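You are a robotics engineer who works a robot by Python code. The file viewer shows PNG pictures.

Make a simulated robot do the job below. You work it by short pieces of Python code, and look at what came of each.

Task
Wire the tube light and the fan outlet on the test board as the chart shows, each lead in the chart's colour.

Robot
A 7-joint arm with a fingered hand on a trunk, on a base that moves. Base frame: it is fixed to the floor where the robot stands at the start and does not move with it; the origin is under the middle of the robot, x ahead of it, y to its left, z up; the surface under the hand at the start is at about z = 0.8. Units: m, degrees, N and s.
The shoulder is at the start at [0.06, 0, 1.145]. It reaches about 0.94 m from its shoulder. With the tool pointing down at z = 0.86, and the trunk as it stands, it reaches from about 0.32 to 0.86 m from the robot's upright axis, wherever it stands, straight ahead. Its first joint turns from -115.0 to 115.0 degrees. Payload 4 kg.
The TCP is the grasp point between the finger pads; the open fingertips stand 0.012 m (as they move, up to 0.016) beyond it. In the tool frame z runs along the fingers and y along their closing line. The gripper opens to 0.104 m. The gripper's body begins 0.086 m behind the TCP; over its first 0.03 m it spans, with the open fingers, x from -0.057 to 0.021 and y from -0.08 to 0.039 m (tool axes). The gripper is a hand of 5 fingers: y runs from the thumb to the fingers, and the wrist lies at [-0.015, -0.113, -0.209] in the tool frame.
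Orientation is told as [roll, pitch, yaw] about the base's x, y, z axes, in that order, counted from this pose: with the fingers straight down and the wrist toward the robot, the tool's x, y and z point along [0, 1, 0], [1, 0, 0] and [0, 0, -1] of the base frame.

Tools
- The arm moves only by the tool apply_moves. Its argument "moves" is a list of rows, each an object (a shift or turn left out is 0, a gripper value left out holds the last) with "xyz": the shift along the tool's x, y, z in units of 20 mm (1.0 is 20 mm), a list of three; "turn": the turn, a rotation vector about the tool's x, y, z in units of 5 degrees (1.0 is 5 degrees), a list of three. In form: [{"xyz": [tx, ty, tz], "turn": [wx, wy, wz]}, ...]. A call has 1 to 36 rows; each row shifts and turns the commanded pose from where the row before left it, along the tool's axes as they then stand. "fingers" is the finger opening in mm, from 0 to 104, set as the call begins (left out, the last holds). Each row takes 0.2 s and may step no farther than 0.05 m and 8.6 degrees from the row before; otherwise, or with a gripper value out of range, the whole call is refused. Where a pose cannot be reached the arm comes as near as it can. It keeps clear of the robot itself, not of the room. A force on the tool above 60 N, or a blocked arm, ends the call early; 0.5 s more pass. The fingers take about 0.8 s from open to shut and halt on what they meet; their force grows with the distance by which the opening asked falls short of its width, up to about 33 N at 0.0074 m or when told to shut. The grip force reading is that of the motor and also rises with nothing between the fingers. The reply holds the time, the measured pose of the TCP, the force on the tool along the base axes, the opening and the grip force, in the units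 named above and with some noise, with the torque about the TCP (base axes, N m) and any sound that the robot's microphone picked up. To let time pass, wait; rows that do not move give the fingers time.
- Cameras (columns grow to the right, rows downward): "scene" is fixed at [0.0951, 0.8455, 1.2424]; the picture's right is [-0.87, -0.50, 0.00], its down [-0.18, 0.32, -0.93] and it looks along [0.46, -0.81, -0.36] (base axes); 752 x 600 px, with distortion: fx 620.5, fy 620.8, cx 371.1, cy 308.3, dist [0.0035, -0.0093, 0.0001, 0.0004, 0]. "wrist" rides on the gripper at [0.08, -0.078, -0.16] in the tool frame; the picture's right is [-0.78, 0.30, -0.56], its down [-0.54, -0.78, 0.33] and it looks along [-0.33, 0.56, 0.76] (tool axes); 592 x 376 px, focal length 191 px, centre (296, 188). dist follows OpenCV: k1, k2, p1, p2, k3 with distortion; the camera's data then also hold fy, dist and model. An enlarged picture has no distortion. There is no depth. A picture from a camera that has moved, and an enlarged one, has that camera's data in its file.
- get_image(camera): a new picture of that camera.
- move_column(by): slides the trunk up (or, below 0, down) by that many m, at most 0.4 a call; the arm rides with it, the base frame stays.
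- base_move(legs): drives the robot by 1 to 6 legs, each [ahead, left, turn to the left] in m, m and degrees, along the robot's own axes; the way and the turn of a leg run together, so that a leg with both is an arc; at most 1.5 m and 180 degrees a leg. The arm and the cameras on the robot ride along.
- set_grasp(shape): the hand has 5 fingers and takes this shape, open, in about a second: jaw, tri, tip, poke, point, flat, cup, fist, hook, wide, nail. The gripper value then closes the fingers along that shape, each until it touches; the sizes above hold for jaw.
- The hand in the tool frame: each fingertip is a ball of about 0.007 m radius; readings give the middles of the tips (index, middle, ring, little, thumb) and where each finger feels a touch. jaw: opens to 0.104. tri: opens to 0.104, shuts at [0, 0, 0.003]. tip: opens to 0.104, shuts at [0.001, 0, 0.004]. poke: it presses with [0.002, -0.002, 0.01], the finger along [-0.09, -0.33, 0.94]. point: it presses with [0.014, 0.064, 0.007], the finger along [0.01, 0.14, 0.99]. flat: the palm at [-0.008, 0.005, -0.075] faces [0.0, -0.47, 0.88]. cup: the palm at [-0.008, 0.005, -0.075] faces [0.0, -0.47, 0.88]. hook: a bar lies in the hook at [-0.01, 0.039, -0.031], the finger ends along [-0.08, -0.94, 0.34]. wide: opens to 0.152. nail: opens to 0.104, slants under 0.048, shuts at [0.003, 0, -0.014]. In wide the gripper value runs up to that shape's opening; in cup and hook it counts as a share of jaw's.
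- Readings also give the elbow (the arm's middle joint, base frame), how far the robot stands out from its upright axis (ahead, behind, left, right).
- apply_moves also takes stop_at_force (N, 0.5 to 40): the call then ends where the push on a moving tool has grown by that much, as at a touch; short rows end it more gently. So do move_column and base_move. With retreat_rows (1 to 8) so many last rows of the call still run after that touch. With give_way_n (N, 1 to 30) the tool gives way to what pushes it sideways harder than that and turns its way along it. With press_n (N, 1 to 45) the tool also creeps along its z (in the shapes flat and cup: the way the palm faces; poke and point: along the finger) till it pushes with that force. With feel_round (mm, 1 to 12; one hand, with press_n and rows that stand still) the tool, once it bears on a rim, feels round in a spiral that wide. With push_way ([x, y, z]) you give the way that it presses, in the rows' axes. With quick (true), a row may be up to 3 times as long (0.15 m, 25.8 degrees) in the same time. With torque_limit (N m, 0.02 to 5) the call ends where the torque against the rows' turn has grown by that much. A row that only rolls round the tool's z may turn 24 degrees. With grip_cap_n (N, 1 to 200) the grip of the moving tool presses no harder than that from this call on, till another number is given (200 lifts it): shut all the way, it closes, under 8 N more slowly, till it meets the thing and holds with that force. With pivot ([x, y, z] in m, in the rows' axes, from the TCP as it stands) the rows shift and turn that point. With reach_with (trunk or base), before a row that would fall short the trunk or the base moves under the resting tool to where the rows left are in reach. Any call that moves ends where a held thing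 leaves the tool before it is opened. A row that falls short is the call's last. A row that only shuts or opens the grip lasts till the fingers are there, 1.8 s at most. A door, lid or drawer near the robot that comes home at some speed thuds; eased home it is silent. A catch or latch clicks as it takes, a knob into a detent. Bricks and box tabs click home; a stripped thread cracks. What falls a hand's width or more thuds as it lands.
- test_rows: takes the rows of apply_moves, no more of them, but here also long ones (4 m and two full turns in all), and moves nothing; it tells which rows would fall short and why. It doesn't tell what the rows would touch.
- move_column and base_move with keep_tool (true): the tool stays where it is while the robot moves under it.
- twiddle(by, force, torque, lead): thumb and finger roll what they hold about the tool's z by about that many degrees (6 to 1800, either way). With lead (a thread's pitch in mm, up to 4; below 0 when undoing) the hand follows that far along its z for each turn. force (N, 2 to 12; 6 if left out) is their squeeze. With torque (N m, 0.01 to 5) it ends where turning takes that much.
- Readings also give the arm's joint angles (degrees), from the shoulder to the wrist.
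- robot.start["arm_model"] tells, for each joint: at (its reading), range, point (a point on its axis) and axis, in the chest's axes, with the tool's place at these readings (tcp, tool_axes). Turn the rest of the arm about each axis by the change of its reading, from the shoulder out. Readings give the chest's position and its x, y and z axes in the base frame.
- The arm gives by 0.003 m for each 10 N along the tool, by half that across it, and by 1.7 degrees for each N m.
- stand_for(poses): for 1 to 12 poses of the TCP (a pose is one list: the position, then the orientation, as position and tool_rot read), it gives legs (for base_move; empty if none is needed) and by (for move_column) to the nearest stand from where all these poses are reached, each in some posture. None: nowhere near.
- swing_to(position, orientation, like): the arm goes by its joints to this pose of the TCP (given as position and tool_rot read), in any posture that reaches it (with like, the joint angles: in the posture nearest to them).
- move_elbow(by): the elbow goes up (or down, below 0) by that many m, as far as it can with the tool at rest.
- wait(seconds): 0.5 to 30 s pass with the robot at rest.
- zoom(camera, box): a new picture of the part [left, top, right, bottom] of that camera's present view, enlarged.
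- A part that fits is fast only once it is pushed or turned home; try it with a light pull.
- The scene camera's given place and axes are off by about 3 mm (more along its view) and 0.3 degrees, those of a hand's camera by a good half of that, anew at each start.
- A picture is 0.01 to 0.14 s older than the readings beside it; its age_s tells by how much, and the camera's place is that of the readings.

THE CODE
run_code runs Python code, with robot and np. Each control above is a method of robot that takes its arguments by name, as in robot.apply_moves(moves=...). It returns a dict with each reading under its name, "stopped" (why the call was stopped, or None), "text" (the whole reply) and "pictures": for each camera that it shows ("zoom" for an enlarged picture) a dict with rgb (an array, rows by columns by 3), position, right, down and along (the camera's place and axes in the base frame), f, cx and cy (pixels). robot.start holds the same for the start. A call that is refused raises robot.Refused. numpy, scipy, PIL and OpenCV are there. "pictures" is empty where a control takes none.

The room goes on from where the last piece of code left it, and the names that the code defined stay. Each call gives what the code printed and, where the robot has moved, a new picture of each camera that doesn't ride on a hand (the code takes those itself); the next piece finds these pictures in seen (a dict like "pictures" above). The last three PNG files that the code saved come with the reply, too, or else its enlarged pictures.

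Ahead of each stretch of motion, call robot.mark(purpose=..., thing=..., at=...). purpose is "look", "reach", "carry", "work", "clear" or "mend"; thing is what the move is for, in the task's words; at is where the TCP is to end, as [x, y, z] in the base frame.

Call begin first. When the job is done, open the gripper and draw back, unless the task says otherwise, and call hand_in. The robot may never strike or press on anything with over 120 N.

Request:
begin()

```text
The code runs in /workdir/runs/start0.
t: 0.0
position: [0.4646, 0.4768, 1.0618]
tool_rot: [-0.1, 0.0, 0.0]
wrist_force: [-0.1, -0.5, 0.0]
wrist_torque: [-0.01, 0.01, -0.01]
finger_gap: 0.1036
grasp_force: 0.0
shape: jaw
fingertips: [[0.0059, 0.0578, 0.0035], [-0.0105, 0.0595, 0.0033], [-0.0274, 0.0588, -0.0001], [-0.043, 0.057, -0.0194], [0.0002, -0.059, 0.002]]
joint angles: [-84.0, 47.2, -45.3, 74.5, 2.2, 45.2, 54.9]
elbow: [0.0873, 0.2551, 1.3812]
trunk travel left (down, up): [-0.725, 0.265]
robot x, y, heading: [0.0004, 0.0027, 0.2]
stands out: [0.54, 0.276, 0.521, 0.276]
chest position: [0.0008, 0.0032, 1.1446]
chest axes: [[1.0, 0.0, -0.0008], [0.0, 1.0, -0.0024], [0.0008, 0.0024, 1.0]]
at 0 s; pictures: scene
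```

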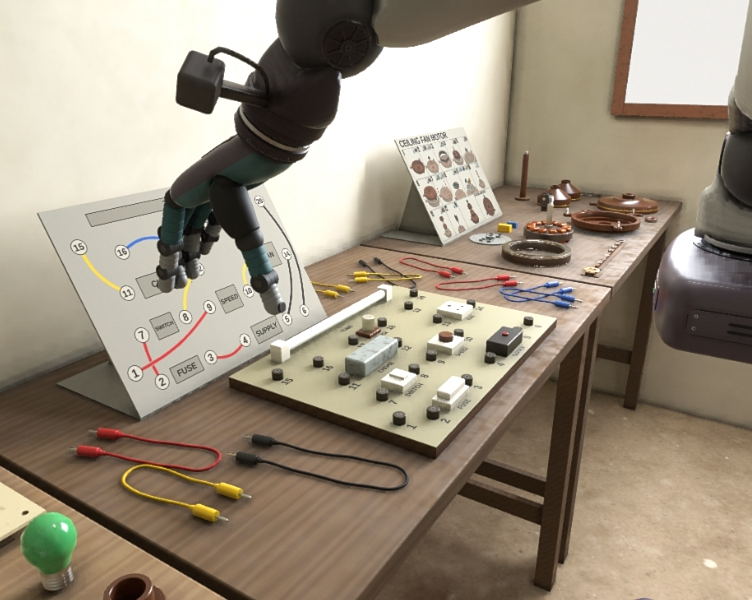

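```python
import numpy as np, cv2, json
from PIL import Image
print(robot.start.keys())
print(robot.start['arm_model'])
def save(p,name,scale=1):
    im=Image.fromarray(np.asarray(p['rgb']).astype(np.uint8))
    if scale!=1: im=im.resize((int(im.width*scale),int(im.height*scale)),Image.LANCZOS)
    im.save(name)
w=robot.get_image(camera='wrist')
print(w.keys()); 
W0=w['pictures']['wrist']
print({k:v for k,v in W0.items() if k!='rgb'})
save(W0,'w0.png',2)
z=robot.zoom(camera='scene',box=[30,170,330,420])
save(z['pictures']['zoom'],'z1.png')
print({k:v for k,v in z['pictures']['zoom'].items() if k!='rgb'}, z['pictures']['zoom']['rgb'].shape)
z=robot.zoom(camera='scene',box=[220,240,600,470])
save(z['pictures']['zoom'],'z2.png')
```

```text
dict_keys(['stopped', 'text', 't', 'position', 'tool_rot', 'wrist_force', 'wrist_torque', 'finger_gap', 'grasp_force', 'shape', 'fingertips', 'joint angles', 'elbow', 'trunk travel left (down, up)', 'robot x, y, heading', 'stands out', 'chest position', 'chest axes', 'pictures', 'arm_model'])
{'at': [-83.99, 47.24, -45.34, 74.46, 2.17, 45.18, 54.87], 'range': [[-112.0, 112.0], [-18.0, 155.0], [-147.0, 147.0], [2.0, 152.0], [-164.0, 164.0], [-115.0, 115.0], [-172.0, 172.0]], 'point': [[0.0592, -0.0025, -0.0998], [0.0591, -0.0027, 0.0002], [0.0671, 0.0737, 0.0716], [0.0858, 0.2522, 0.2384], [0.1699, 0.3174, 0.2033], [0.3485, 0.4559, 0.1288], [0.3908, 0.4561, 0.073]], 'axis': [[0.0008, 0.0024, -1.0], [-0.9945, 0.1048, -0.0005], [0.0764, 0.7285, 0.6808], [-0.648, 0.5552, -0.5214], [0.7506, 0.5818, -0.3133], [-0.6524, 0.5773, -0.491], [0.6034, 0.0037, -0.7974]], 'slides': [False, False, False, False, False, False, False], 'tcp': [0.4624, 0.4718, -0.0801], 'tool_axes': [[-0.0005, 1.0, 0.0043], [1.0, 0.0004, 0.002], [0.002, 0.0043, -1.0]]}
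dict_keys(['stopped', 'text', 'taken', 'pictures'])
{'position': array([0.3853, 0.5572, 1.2211]), 'right': array([ 0.2946, -0.7765,  0.557 ]), 'down': array([-0.777 , -0.5339, -0.3333]), 'along': array([ 0.5563, -0.3347, -0.7606]), 'f': 190.9, 'cx': 296.0, 'cy': 188.0, 'age_s': 0.046}
{'position': array([0.0951, 0.8455, 1.2424]), 'right': array([-0.8683, -0.496 ,  0.    ]), 'down': array([-0.181 ,  0.3169, -0.931 ]), 'along': array([ 0.4618, -0.8084, -0.3649]), 'f': 1487.4, 'cx': 834.3, 'cy': 331.4, 'age_s': 0.043} (599, 752, 3)
at 0 s; pictures: w0.png, z1.png, z2.png
```

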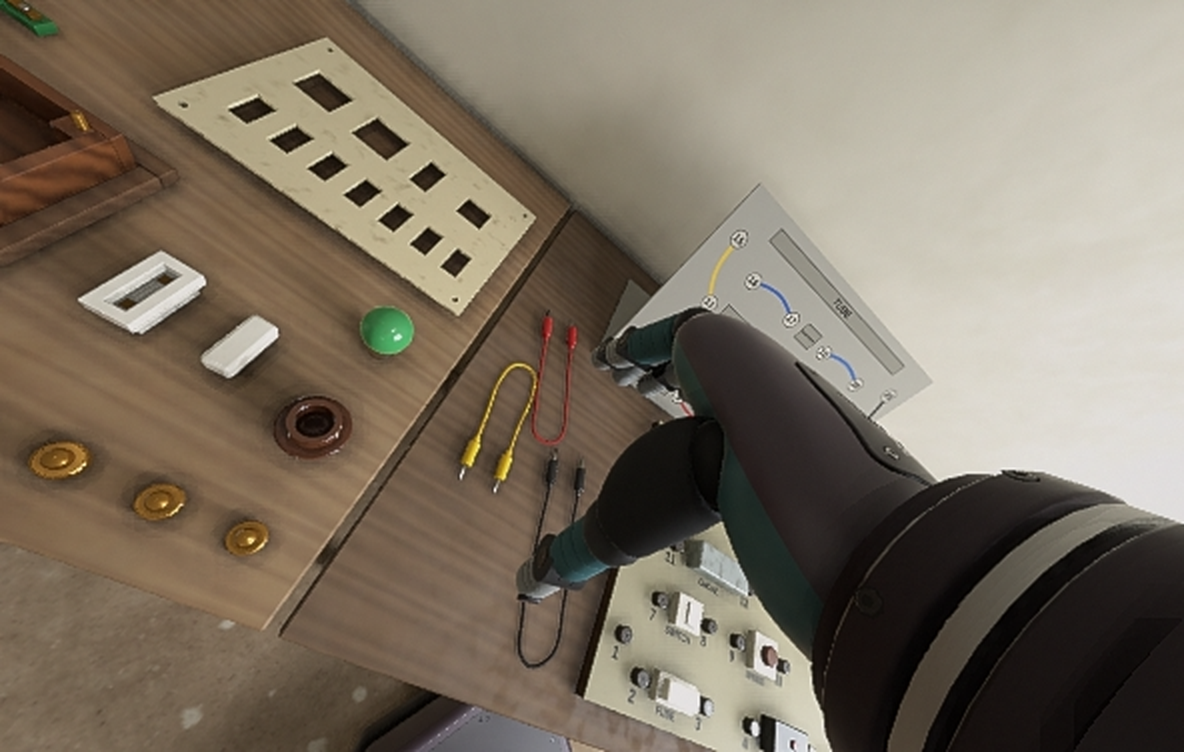

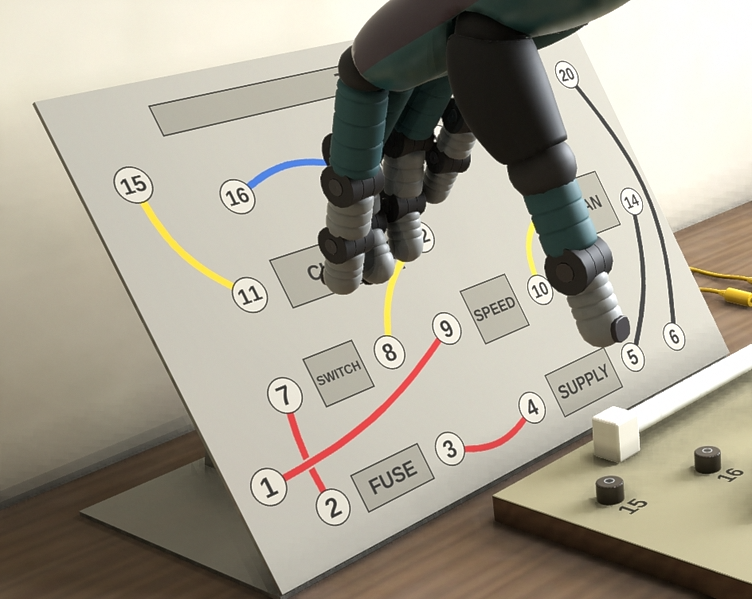

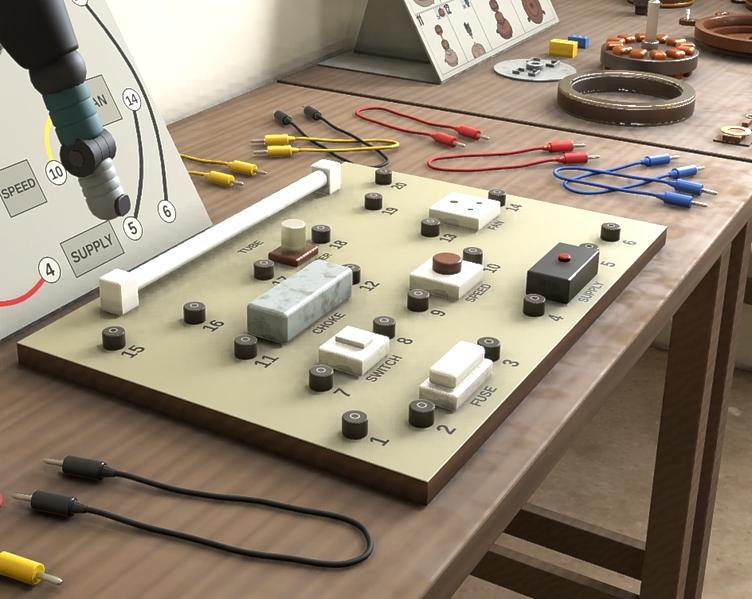

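```python
def zoom(cam,box,name=None):
    z=robot.zoom(camera=cam,box=[int(b) for b in box])['pictures']['zoom']
    if name: save(z,name)
    return z
zA=zoom('scene',[300,240,460,340],'z1.png')
zB=zoom('scene',[440,240,600,340],'z2.png')
zC=zoom('wrist',[300,80,480,230],'z3.png')
```

```text
at 0 s; pictures: z1.png, z2.png, z3.png
```

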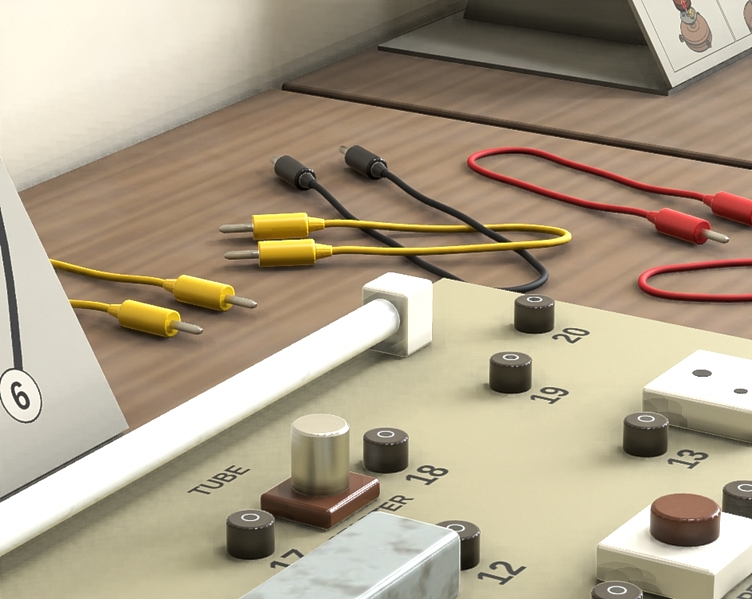

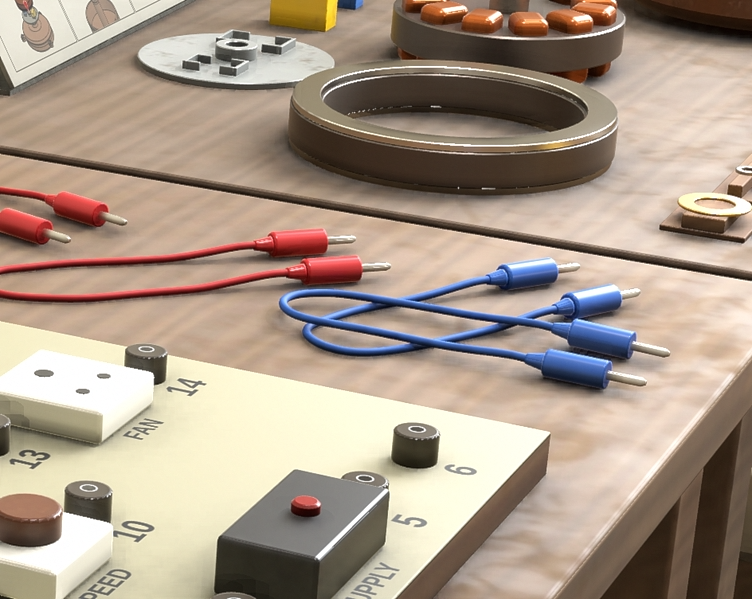

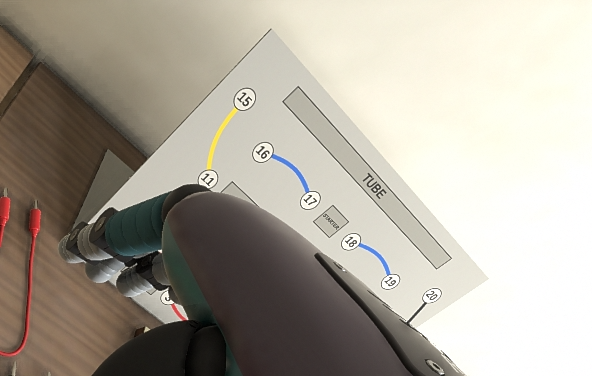

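```python
zD=zoom('scene',[55,410,275,540],'z1.png')
zE=zoom('scene',[210,410,430,540],'z2.png')
zF=zoom('wrist',[215,140,335,260],'z3.png')
```

```text
at 0 s; pictures: z1.png, z2.png, z3.png
```

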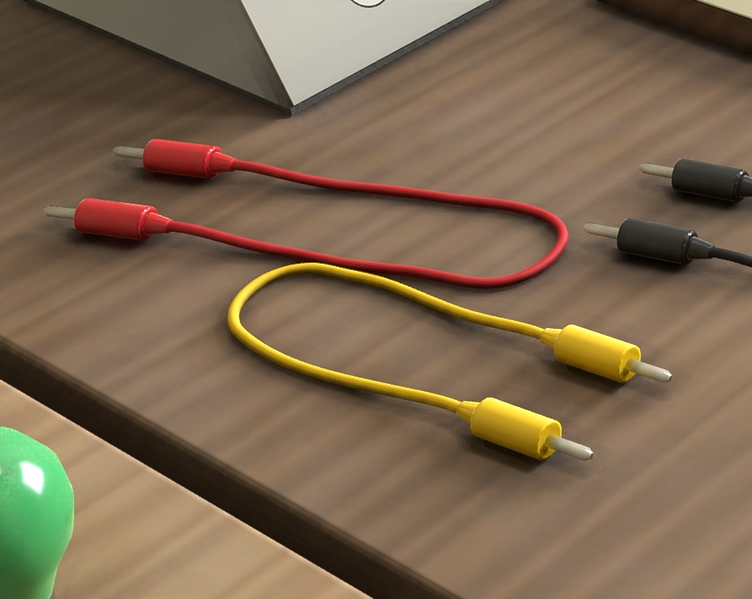

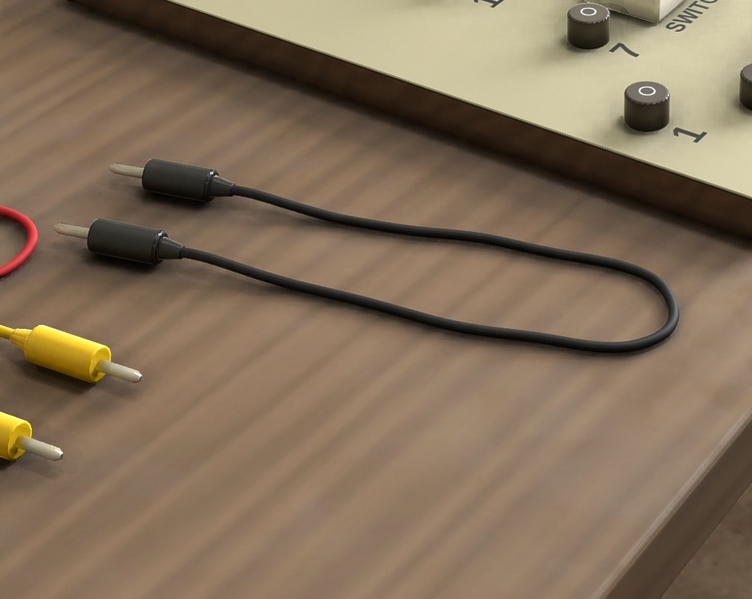

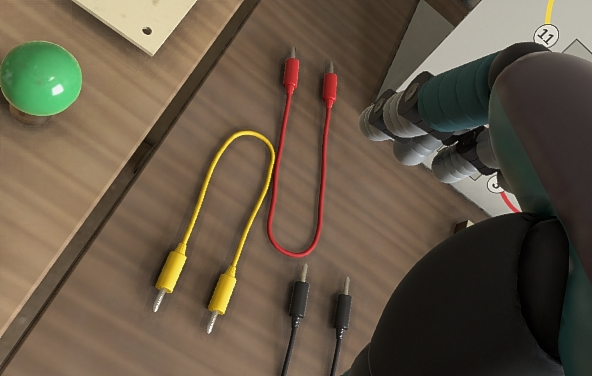

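```python
from scipy.spatial.transform import Rotation as Rot
from scipy.optimize import least_squares
np.set_printoptions(precision=4,suppress=True,linewidth=150)
def ray(p,uv):
    d=np.array(p['along'])+np.array(p['right'])*(uv[0]-p['cx'])/p['f']+np.array(p['down'])*(uv[1]-p['cy'])/p.get('fy',p['f'])
    return np.array(p['position']),d/np.linalg.norm(d)
def onz(p,uv,z):
    o,d=ray(p,uv); return o+d*(z-o[2])/d[2]
def proj(p,X):
    v=np.asarray(X)-p['position']; a=v@np.array(p['along'])
    return np.stack([p['cx']+p['f']*(v@np.array(p['right']))/a,p['cy']+p.get('fy',p['f'])*(v@np.array(p['down']))/a],-1)
def tri(*obs):
    A=np.zeros((3,3));b=np.zeros(3);rs=[]
    for p,uv in obs:
        o,d=ray(p,uv);M=np.eye(3)-np.outer(d,d);A+=M;b+=M@o;rs.append((o,M))
    X=np.linalg.solve(A,b)
    return X,np.array([np.linalg.norm(M@(X-o)) for o,M in rs])
for n,a,b in [('red1 tip',(zD,(114,151)),(zF,(332,60))),('red2 tip',(zD,(44,211)),(zF,(294,46))),
   ('red1 body',(zD,(182,158)),(zF,(330.5,87))),('red2 body',(zD,(114,219)),(zF,(291.5,73))),
   ('y1 tip',(zD,(671,377)),(zF,(209,334))),('y2 tip',(zD,(593,454)),(zF,(155,311))),
   ('y1 body',(zD,(597,353)),(zF,(222,294))),('y2 body',(zD,(516,428)),(zF,(171,272))),
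   ('k1 tip',(zD,(640,168)),(zF,(348,276))),('k2 tip',(zD,(585,228)),(zF,(305,263))),
   ('k1 body',(zE,(180,180)),(zF,(343.5,311))),('k2 body',(zE,(127,241)),(zF,(299,299)))]:
    print(n,*tri(a,b))
zG=zoom('wrist',[280,255,420,376],'z1.png')
zH=zoom('scene',[350,340,500,460],'z2.png')
zI=zoom('scene',[220,310,370,430],'z3.png')
```

```text
red1 tip [0.7519 0.4343 0.8063] [0.0037 0.0037]
red2 tip [0.7387 0.4725 0.8065] [0.0031 0.0031]
red1 body [0.7249 0.4249 0.8062] [0.0032 0.0032]
red2 body [0.7121 0.4634 0.8065] [0.0027 0.0027]
y1 tip [0.4845 0.431  0.804 ] [0.0022 0.0022]
y2 tip [0.4815 0.4715 0.8046] [0.0028 0.0028]
y1 body [0.5124 0.4348 0.8051] [0.0026 0.0026]
y2 body [0.5093 0.4747 0.8053] [0.0025 0.0025]
k1 tip [0.5752 0.3419 0.802 ] [0.003 0.003]
k2 tip [0.5651 0.3829 0.8037] [0.0031 0.0031]
k1 body [0.5469 0.3357 0.8023] [0.0029 0.0029]
k2 body [0.537  0.3769 0.8043] [0.0028 0.0028]
at 0 s; pictures: z1.png, z2.png, z3.png
```

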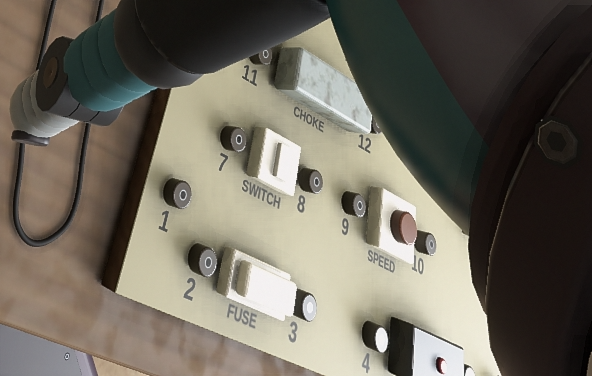

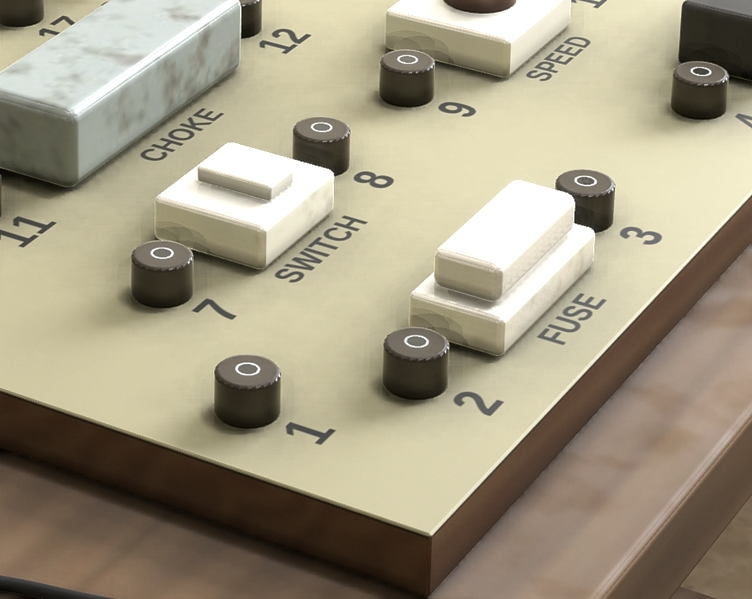

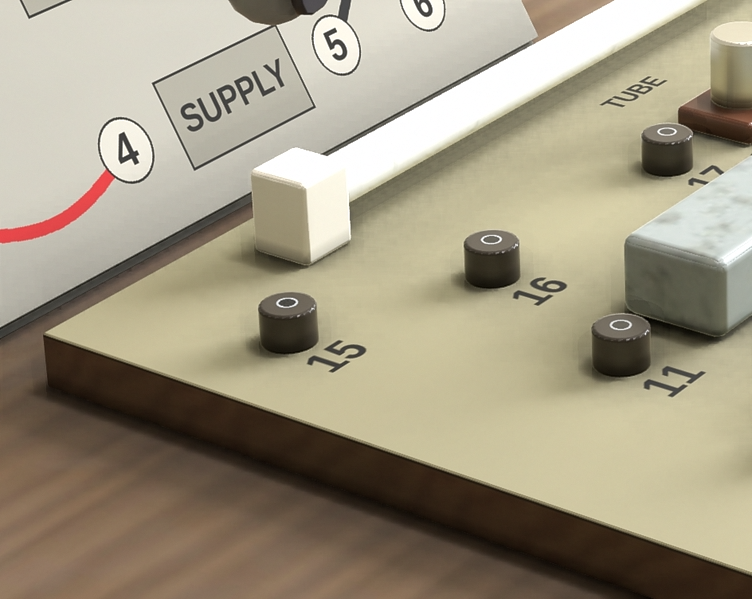

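```python
S0=robot.get_image(camera='scene')['pictures']['scene']
print({k:v for k,v in S0.items() if k!='rgb'})
for n,a,b in [('1',(zH,(248,369)),(zG,(182,194))),('2',(zH,(416,341)),(zG,(207,263))),('3',(zH,(586,181)),(zG,(309,307))),
  ('7',(zH,(162,253)),(zG,(238,139))),('8',(zH,(322,127)),(zG,(316,181))),('9',(zH,(408,59)),(zG,(359,205))),('4',(zH,(701,71)),(zG,(381,338))),('11',(zI,(621,325)),(zG,(265,54))),
  ('corner top',(zH,(431,534)),(zG,(116,291))),('corner bot',(zH,(430,596)),(zG,(103,286)))]:
    print(n,*tri(a,b))
# rough scene px of sockets
rough={1:(355,418),2:(422,407),3:(489,342),4:(535,298),5:(589,246),6:(611,226),7:(321,371),8:(385,321),9:(418,294),10:(473,251),11:(246,341),12:(351,268),13:(430,222),14:(497,192),15:(114,332),16:(194,306),17:(264,263),18:(321,229),19:(374,196),20:(384,172)}
sc=380/752
rough={k:(220+v[0]*sc,203.6+v[1]*sc) for k,v in rough.items()}
tiles=[];ZS={}
for k,(u,v) in rough.items():
    z=zoom('scene',[u-50,v-40,u+50,v+40]); ZS[k]=z
    c=z['rgb'][300-75:300+75,376-75:376+75].copy()
    tiles.append(cv2.putText(np.ascontiguousarray(c),str(k),(2,15),0,0.6,(255,0,0),2))
print(z['rgb'].shape,z['f'])
Image.fromarray(np.vstack([np.hstack(tiles[i*5:i*5+5]) for i in range(4)])).save('t.png')
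```

```text
{'position': array([0.0951, 0.8455, 1.2424]), 'right': array([-0.8683, -0.496 ,  0.    ]), 'down': array([-0.181 ,  0.3169, -0.931 ]), 'along': array([ 0.4618, -0.8084, -0.3649]), 'f': 620.5, 'cx': 371.1, 'cy': 308.3, 'fy': 620.8, 'dist': array([ 0.0035, -0.0093,  0.0001,  0.0004,  0.    ]), 'model': 'radial', 'age_s': 0.043}
1 [0.4075 0.2305 0.8258] [0.0027 0.0027]
2 [0.375  0.1973 0.8267] [0.0023 0.0023]
3 [0.3712 0.0873 0.824 ] [0.0023 0.0023]
7 [0.4564 0.1871 0.8253] [0.0027 0.0027]
8 [0.4535 0.0926 0.8231] [0.0026 0.0026]
9 [0.4509 0.0362 0.8229] [0.0025 0.0025]
4 [ 0.3681 -0.0019  0.8225] [0.0023 0.0023]
11 [0.5267 0.1734 0.8249] [0.0027 0.0027]
corner top [0.3436 0.2571 0.8131] [0.0025 0.0025]
corner bot [0.3428 0.2565 0.7958] [0.0018 0.0018]
(599, 752, 3) 4647.0
at 0 s; pictures: t.png
```

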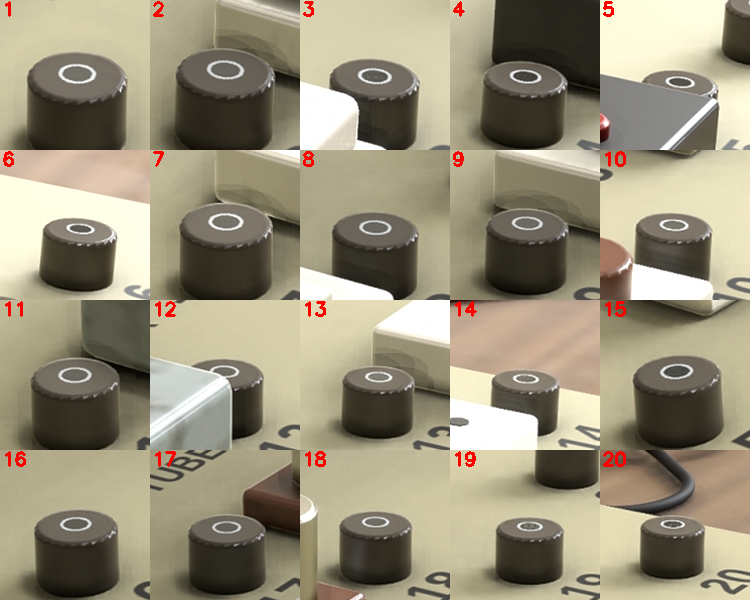

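```python
ring0={1:(77,73),2:(75,70),3:(74,75),4:(74,76),5:(80,82),6:(80,78),7:(76,72),8:(75,78),9:(76,73),10:(74,75),11:(74,75),12:(75,72),13:(78,76),14:(75,78),15:(76,72),16:(75,74),17:(77,77),18:(78,72),19:(79,76),20:(73,74)}
SOCKUV={}
tiles=[]
for k,(u,v) in ring0.items():
    z=ZS[k]; g=z['rgb'].astype(float).mean(2)
    u+=301; v+=225
    yy,xx=np.mgrid[v-16:v+17,u-24:u+25]; G=g[yy,xx]
    def model(q):
        r=np.sqrt(((xx-q[0])/q[2])**2+((yy-q[1])/q[3])**2)
        return q[4]+q[5]*np.exp(-((r-1)/0.16)**2)
    msk=(((xx-u)/21)**2+((yy-v)/12)**2<1)
    if k==5: msk&=yy<v+8
    if k==12: msk&=(yy-v)<6+(xx-u)*0.2
    r=least_squares(lambda q:(model(q)-G)[msk],[u,v,14,7,90,120],loss='soft_l1',f_scale=20)
    SOCKUV[k]=r.x[:2]
    X=onz(z,r.x[:2],0.83)
    print(k,r.x[:4],X, 'ring r mm',r.x[2]/z['f']*((X-z['position'])@z['along'])*1000)
def topview(p,z,x0,x1,y0,y1,res=0.001):
    xs=np.arange(x1,x0,-res);ys=np.arange(y1,y0,-res)
    Y,X=np.meshgrid(ys,xs);P=np.stack([X,Y,np.full_like(X,z)],-1)
    uv=proj(p,P).astype(np.float32)
    return cv2.remap(np.ascontiguousarray(p['rgb']),uv[...,0],uv[...,1],cv2.INTER_CUBIC)
Image.fromarray(topview(S0,0.806,0.25,0.95,-0.65,0.6)).save('t.png')
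```

```text
1 [377.7986 298.355   16.6857   8.6455] [0.4038 0.233  0.83  ] ring r mm 2.827074281860998
2 [376.0201 294.435   16.4203   8.3195] [0.3722 0.1993 0.83  ] ring r mm 2.826997464135211
3 [375.3598 300.7183  15.0294   6.9451] [0.3673 0.0941 0.83  ] ring r mm 2.854895065399977
4 [376.0514 301.1018  14.0624   6.0226] [0.3633 0.0089 0.83  ] ring r mm 2.876877898171826
5 [377.1951 312.1552  12.7051  -1.1916] [ 0.3574 -0.1082  0.83  ] ring r mm 2.8506144619755496
6 [380.5599 303.7946  18.8168   8.5107] [ 0.355  -0.1663  0.83  ] ring r mm 4.402920569133125
7 [376.5033 296.4045  15.5254   7.5537] [0.4519 0.1908 0.83  ] ring r mm 2.8213248733673995
8 [375.8877 302.128   14.3222   6.4098] [0.4476 0.1007 0.83  ] ring r mm 2.821185926400847
9 [377.8406 297.8395  13.6459   5.8439] [0.4451 0.0457 0.83  ] ring r mm 2.815156986057637
10 [374.6455 299.5842  12.7131   4.9728] [ 0.4403 -0.0545  0.83  ] ring r mm 2.8352971861734058
11 [375.4198 299.6518  14.7568   6.8754] [0.5211 0.178  0.83  ] ring r mm 2.813334648494579
12 [374.7592 296.2324  13.2266   5.4002] [0.5141 0.0279 0.83  ] ring r mm 2.8602843359740286
13 [379.2132 300.8287  13.2066   0.3799] [ 0.4985 -0.0973  0.83  ] ring r mm 3.123111201481376
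14 [408.8619 296.1019 -42.7309   5.5919] [ 0.4684 -0.2051  0.83  ] ring r mm -10.767621981200476
15 [377.1703 296.0208  14.7081   6.7689] [0.6126 0.2142 0.83  ] ring r mm 2.848072244967427
16 [376.3307 298.6193  13.9894   6.1317] [0.5847 0.1502 0.83  ] ring r mm 2.8257778320674727
17 [377.1738 301.9174  12.8678   5.3493] [0.5802 0.0552 0.83  ] ring r mm 2.8061464185738094
18 [376.9681 305.2365  15.0389   2.37  ] [ 0.5732 -0.0302  0.83  ] ring r mm 3.4890290085436386
19 [-11676.2058    303.5856 -12527.3264    -23.0439] [3.1783 1.3612 0.83  ] ring r mm -3120.0957859988043
20 [383.8889 248.6664  19.8087  67.7657] [ 0.6087 -0.2336  0.83  ] ring r mm 5.370783746040337
at 0 s; pictures: t.png
```

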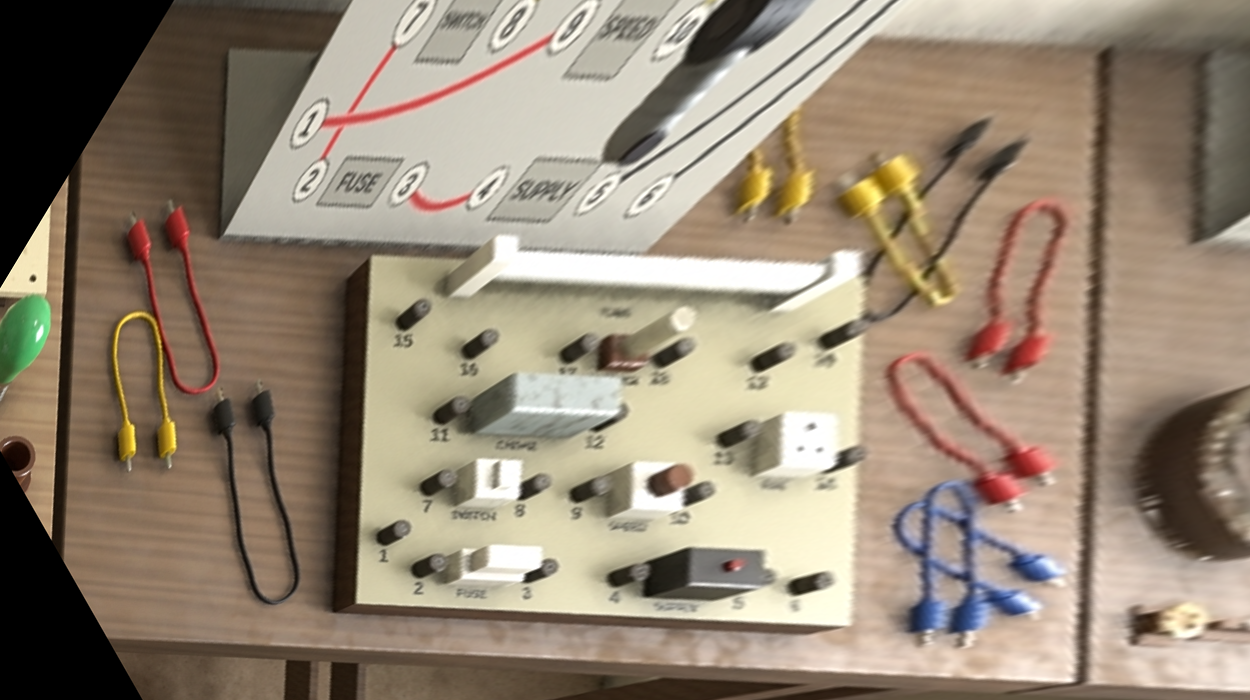

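```python
SK={}
for k,(u,v) in ring0.items():
    z=ZS[k]; g=z['rgb'].astype(float).mean(2)
    u+=301; v+=225
    X=onz(z,(u,v),0.83); o,d=ray(z,(u,v)); a=0.00283*z['f']/((X-o)@z['along']); b=a*abs(d[2])*1.04
    yy,xx=np.mgrid[v-16:v+17,u-24:u+25]; G=g[yy,xx]
    def model(q):
        r=np.sqrt(((xx-q[0])/a)**2+((yy-q[1])/b)**2)
        return q[2]+q[3]*np.exp(-((r-1)/0.2)**2)
    msk=(((xx-u)/(a*1.4))**2+((yy-v)/(b*1.5))**2<1)
    if k==12: msk&=(yy-v)<6+(xx-u)*0.2
    r=least_squares(lambda q:(model(q)-G)[msk],[u,v,90,120],loss='soft_l1',f_scale=20)
    SOCKUV[k]=r.x[:2]; SK[k]=onz(z,r.x[:2],0.83)
    print(k,r.x[:2]-[u,v],SK[k])
def plen(p,pts,z=0.802):
    P=np.array([onz(p,q,z) for q in pts]); return np.linalg.norm(np.diff(P,axis=0),axis=1).sum()
print('red L',plen(zD,[(235,163),(300,177),(400,191),(500,204),(545,213),(563,237),(545,267),(490,283),(400,272),(300,256),(230,238),(170,225)],0.804))
print('yel L',plen(zD,[(545,334),(470,317),(400,288),(330,269),(280,272),(243,293),(233,322),(260,348),(330,376),(400,392),(460,406)],0.804))
print('blk L',plen(zE,[(233,189),(320,214),(400,229),(500,241),(600,262),(655,281),(674,312),(655,338),(600,347),(500,335),(400,313),(300,285),(184,252)],0.804))
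for a,b in [(15,11),(16,17),(18,19),(20,6),(14,5),(12,8),(13,10),(7,2),(1,9),(3,4)]: print(a,b,np.linalg.norm(SK[a]-SK[b]))
z1=zoom('scene',[160,470,260,540],'z1.png')
z2=zoom('scene',[290,255,390,315],'z2.png')
z3=zoom('scene',[340,245,440,305],'z3.png')
```

```text
1 [-0.2029  0.3525] [0.4038 0.233  0.83  ]
2 [ 0.0219 -0.5557] [0.3722 0.1993 0.83  ]
3 [0.3536 0.723 ] [0.3673 0.0941 0.83  ]
4 [1.0262 0.0867] [0.3633 0.0089 0.83  ]
5 [-0.2667 -0.2855] [ 0.3577 -0.1117  0.83  ]
6 [0.0046 0.3535] [ 0.355  -0.1666  0.83  ]
7 [-0.5004 -0.5962] [0.4519 0.1908 0.83  ]
8 [-0.1064 -0.8643] [0.4476 0.1007 0.83  ]
9 [ 0.8337 -0.1709] [0.4451 0.0457 0.83  ]
10 [-0.3409 -0.4034] [ 0.4403 -0.0545  0.83  ]
11 [ 0.3826 -0.3545] [0.5211 0.178  0.83  ]
12 [-1.3238 -0.7145] [0.5141 0.0279 0.83  ]
13 [0.2159 0.5242] [ 0.4983 -0.0969  0.83  ]
14 [0.4135 0.3623] [ 0.4736 -0.1962  0.83  ]
15 [ 0.1626 -0.9732] [0.6126 0.2142 0.83  ]
16 [ 0.3142 -0.3727] [0.5847 0.1502 0.83  ]
17 [-0.8298 -0.0864] [0.5802 0.0552 0.83  ]
18 [-2.9502 -0.4732] [ 0.576  -0.0348  0.83  ]
19 [ 0.3736 -0.0439] [ 0.5716 -0.1299  0.83  ]
20 [-0.7207 -0.1939] [ 0.5934 -0.1959  0.83  ]
red L 0.3091408518622236
yel L 0.2347053558786923
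blk L 0.36754969826920403
15 11 0.09837516003439338
16 17 0.09510719954964118
18 19 0.09524995011345695
20 6 0.24016254678821117
14 5 0.1434506663156315
12 8 0.09857484089516773
13 10 0.0718392225193265
7 2 0.08010073127867134
1 9 0.19186579484857516
3 4 0.08531050193604355
at 0 s; pictures: z1.png, z2.png, z3.png
```

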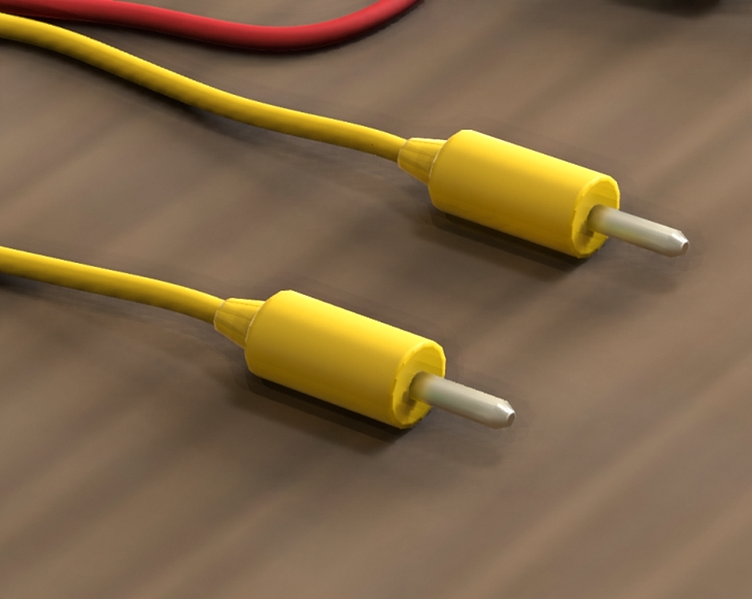

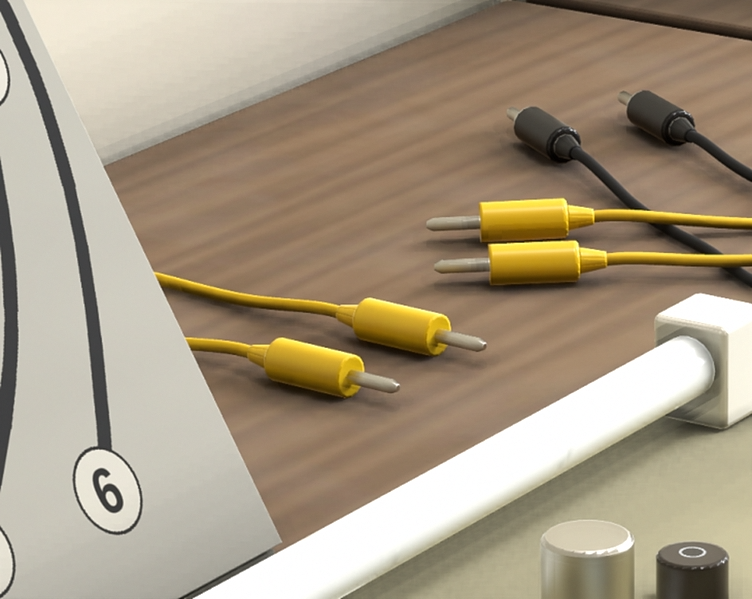

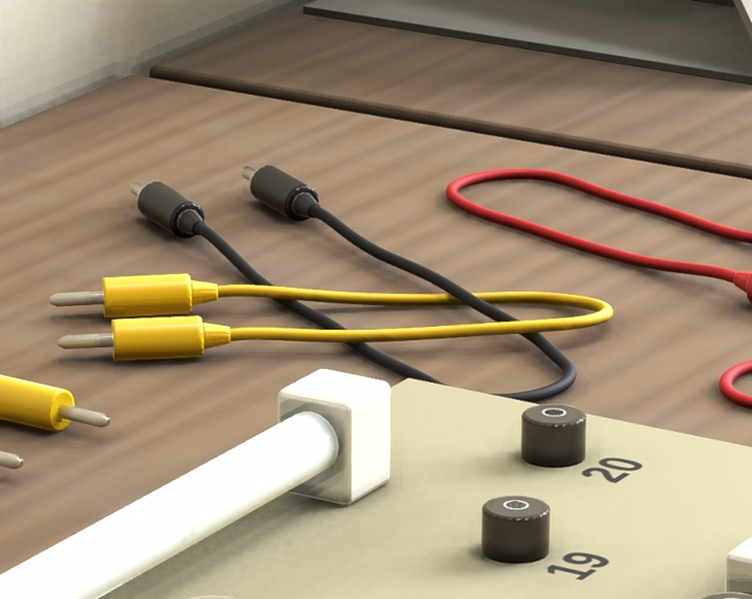

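```python
zz=0.8065
def seg(p,pts,z=zz):
    P=np.array([onz(p,q,z) for q in pts]); return P,np.linalg.norm(np.diff(P,axis=0),axis=1)
print(seg(z3,[(49,299),(104,297),(192,293),(218,291)]))
print(seg(z3,[(57,342),(113,340),(203,336),(230,334)]))
P,_=seg(z3,[(157,338)]); dist=(P[0]-z3['position'])@z3['along']; print('dia',(359-317)/z3['f']*dist,'pin',14/z3['f']*dist,'cord',12/z3['f']*dist)
print(seg(z1,[(513,415),(420,385),(264,328),(220,313)]))
P,_=seg(z1,[(340,357)]); dist=(P[0]-z1['position'])@z1['along']; print('dia',90/z1['f']*dist)
# socket
z=ZS[1]; dist=(SK[1]-z['position'])@z['along']; print('socket dia',101/z['f']*dist)
print('yel mid',plen(z3,[(218,291),(400,299),(550,298),(600,303),(607,314),(560,325),(450,331),(230,334)],0.805))
print('blk R',plen(z3,[(200,228),(260,280),(345,335),(420,378),(500,394),(555,392),(572,372),(520,328),(440,283),(370,247),(317,211)],0.804))
z4=zoom('scene',[390,245,490,305],'z1.png'); z5=zoom('scene',[425,260,525,320],'z2.png'); z6=zoom('scene',[490,265,590,325],'z3.png')
```

```text
(array([[ 0.7954, -0.2701,  0.8065],
       [ 0.7823, -0.2798,  0.8065],
       [ 0.7615, -0.296 ,  0.8065],
       [ 0.7557, -0.3015,  0.8065]]), array([0.0164, 0.0264, 0.008 ]))
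(array([[ 0.7726, -0.2377,  0.8065],
       [ 0.7595, -0.2473,  0.8065],
       [ 0.7387, -0.2633,  0.8065],
       [ 0.7328, -0.2687,  0.8065]]), array([0.0162, 0.0262, 0.008 ]))
dia 0.012155935272911195 pin 0.004051978424303732 cord 0.003473124363688913
(array([[0.478 , 0.4715, 0.8065],
       [0.4933, 0.4733, 0.8065],
       [0.5205, 0.4753, 0.8065],
       [0.5282, 0.476 , 0.8065]]), array([0.0154, 0.0273, 0.0077]))
dia 0.01251747505364923
socket dia 0.017112528897846493
yel mid 0.23991311208481647
blk R 0.3853010492812151
at 0 s; pictures: z1.png, z2.png, z3.png
```

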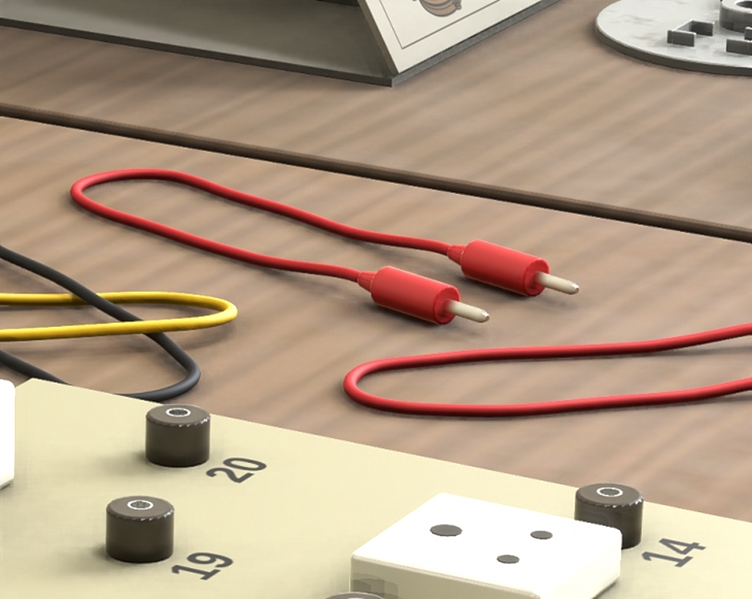

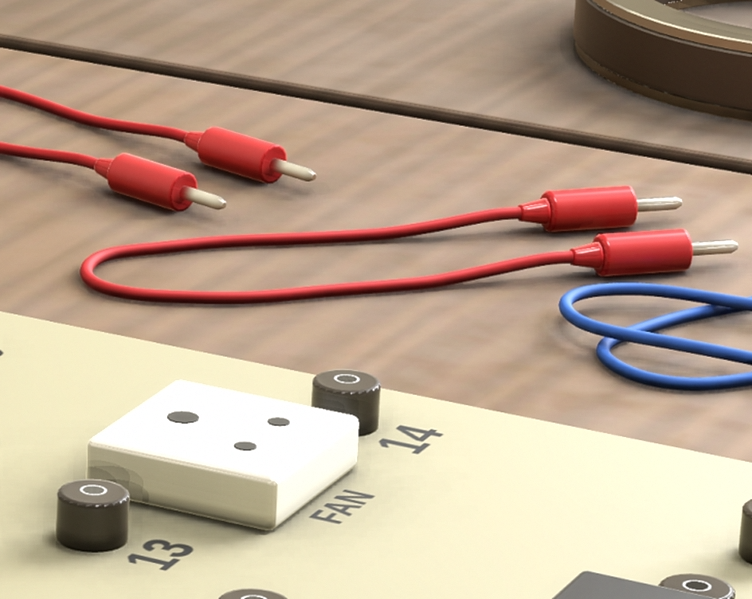

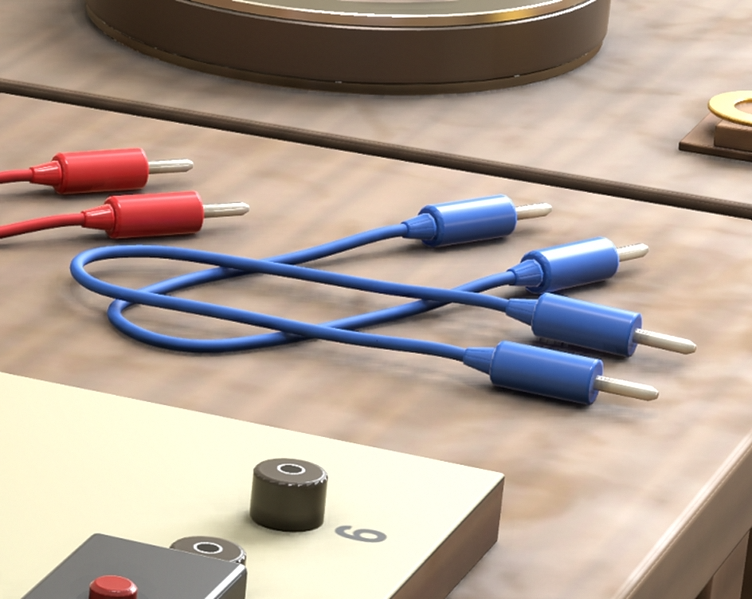

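```python
print('red R far',plen(z4,[(449,251),(380,238),(300,215),(200,186),(140,173),(90,180),(75,192),(110,215),(200,247),(280,266),(358,275)],0.804))
print('red R near',plen(z5,[(520,212),(440,226),(300,237),(180,245),(110,255),(86,271),(110,289),(200,297),(320,293),(440,278),(520,261),(572,256)],0.804))
print('blue top',plen(z6,[(508,305),(400,287),(270,267),(170,252),(110,252),(77,268),(110,290),(200,309),(320,332),(465,354)],0.805))
print('blue bot',plen(z6,[(404,230),(320,250),(230,270),(150,291),(115,312),(135,335),(210,345),(290,338),(380,315),(450,293),(515,275)],0.804))
robot.mark(purpose='reach',thing='plug of the yellow lead',at=[0.51,0.435,0.81])
r=robot.set_grasp(shape='tip')
print(r['text'])
z1=zoom('scene',[130,30,390,330],'z1.png')
W1=robot.get_image(camera='wrist')['pictures']['wrist']; save(W1,'w.png',2)
```

```text
red R far 0.27893146005743696
red R near 0.30524617280460087
blue top 0.2429453925948682
blue bot 0.2669477969525942
t: 0.9
position: [0.465, 0.4766, 1.0619]
tool_rot: [-0.2, 0.0, 0.0]
wrist_force: [0.6, -0.2, 0.5]
wrist_torque: [0.0, 0.0, 0.01]
finger_gap: 0.103
grasp_force: 0.2
shape: tip
fingertips: [[0.0007, 0.0582, 0.0029], [-0.0096, -0.004, -0.0414], [-0.0249, -0.0078, -0.0511], [-0.0367, -0.0091, -0.0548], [0.0002, -0.059, 0.002]]
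joint angles: [-83.9, 47.3, -45.3, 74.4, 2.2, 45.3, 54.8]
elbow: [0.0873, 0.2551, 1.3812]
trunk travel left (down, up): [-0.725, 0.265]
robot x, y, heading: [0.0004, 0.0027, 0.2]
stands out: [0.531, 0.276, 0.521, 0.276]
chest position: [0.0008, 0.0032, 1.1446]
chest axes: [[1.0, 0.0, -0.0008], [0.0, 1.0, -0.0024], [0.0008, 0.0024, 1.0]]
at 1 s; pictures: scene, z1.png, w.png
```

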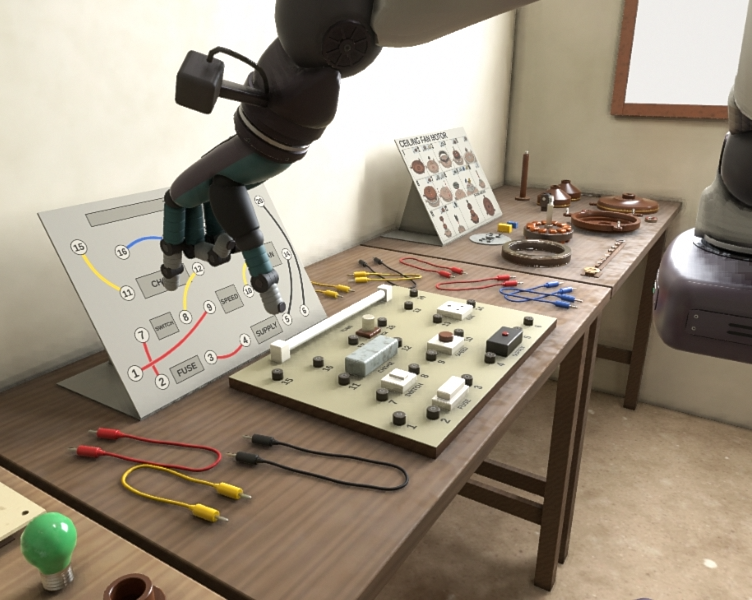

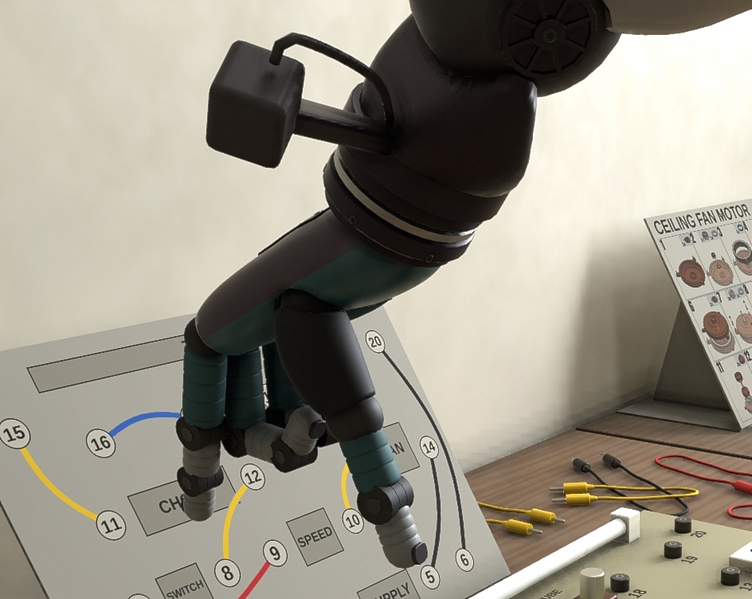

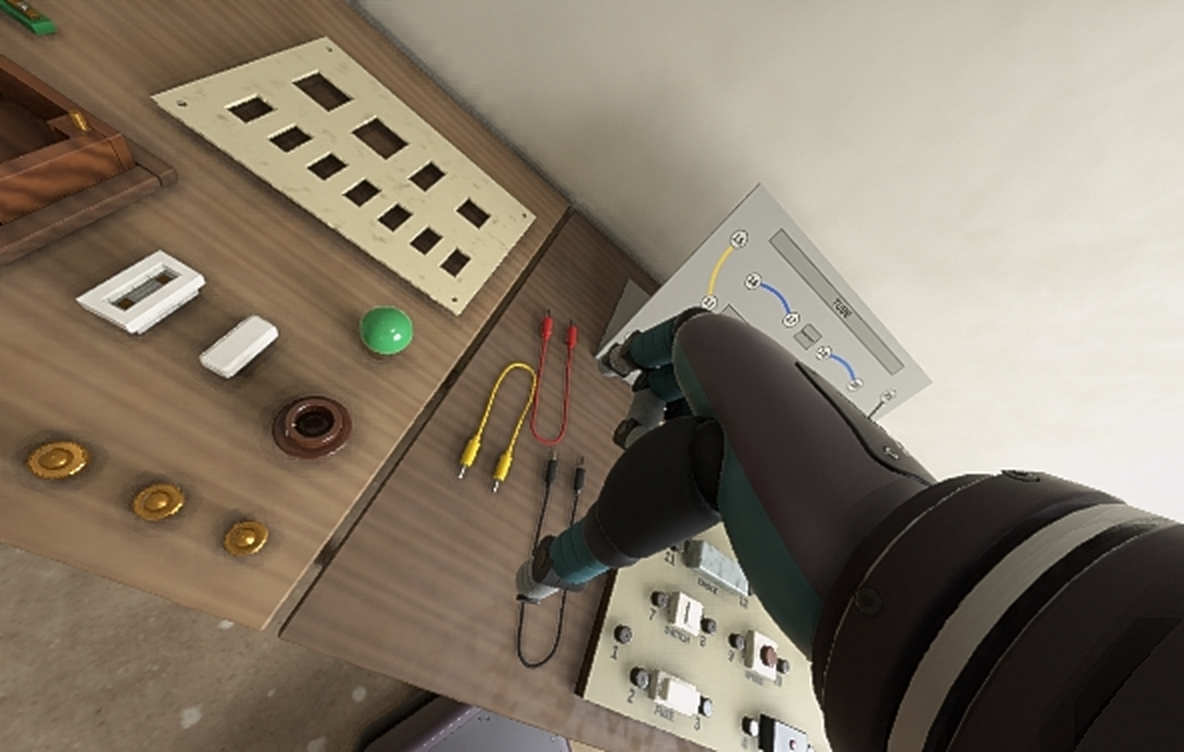

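```python
R0=np.array([[0,1,0],[1,0,0],[0,0,-1.]]).T
def rotm(rpy): return Rot.from_euler('xyz',rpy,degrees=True).as_matrix()@R0
def rpy(R): return Rot.from_matrix(R@R0.T).as_euler('xyz',degrees=True)
ST=r
P=np.array(r['position']);R=rotm(r['tool_rot'])
z1=zoom('scene',[150,205,270,300])
z2=zoom('wrist',[280,150,380,250])
def draw(p,pts,name,col=(255,0,0),rad=None,labels=None):
    im=np.ascontiguousarray(p['rgb']).copy()
    for i,X in enumerate(pts):
        uv=proj(p,X); rr=3 if rad is None else int(rad*p['f']/((X-p['position'])@p['along']))
        cv2.circle(im,(int(round(uv[0])),int(round(uv[1]))),rr,col,1,cv2.LINE_AA)
        if labels: cv2.putText(im,str(labels[i]),(int(uv[0])+4,int(uv[1])-4),0,0.45,col,1)
    Image.fromarray(im).save(name)
tips=[P+R@np.array(t) for t in r['fingertips']]
draw(z1,tips,'z1.png',rad=0.007);draw(z2,tips,'z2.png',rad=0.007)
z3=zoom('scene',[150,20,350,180]);draw(z3,[np.array(W1['position']),P+R@np.array([-0.015,-0.113,-0.209])],'z3.png')
print(R.T@(W1['position']-P),R.T@W1['right'],R.T@W1['down'],R.T@W1['along'])
```

```text
[ 0.081  -0.0784 -0.1587] [-0.7763  0.2959 -0.5565] [-0.5343 -0.7772  0.3322] [-0.3342  0.5553  0.7616]
at 1 s; pictures: z1.png, z2.png, z3.png
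```

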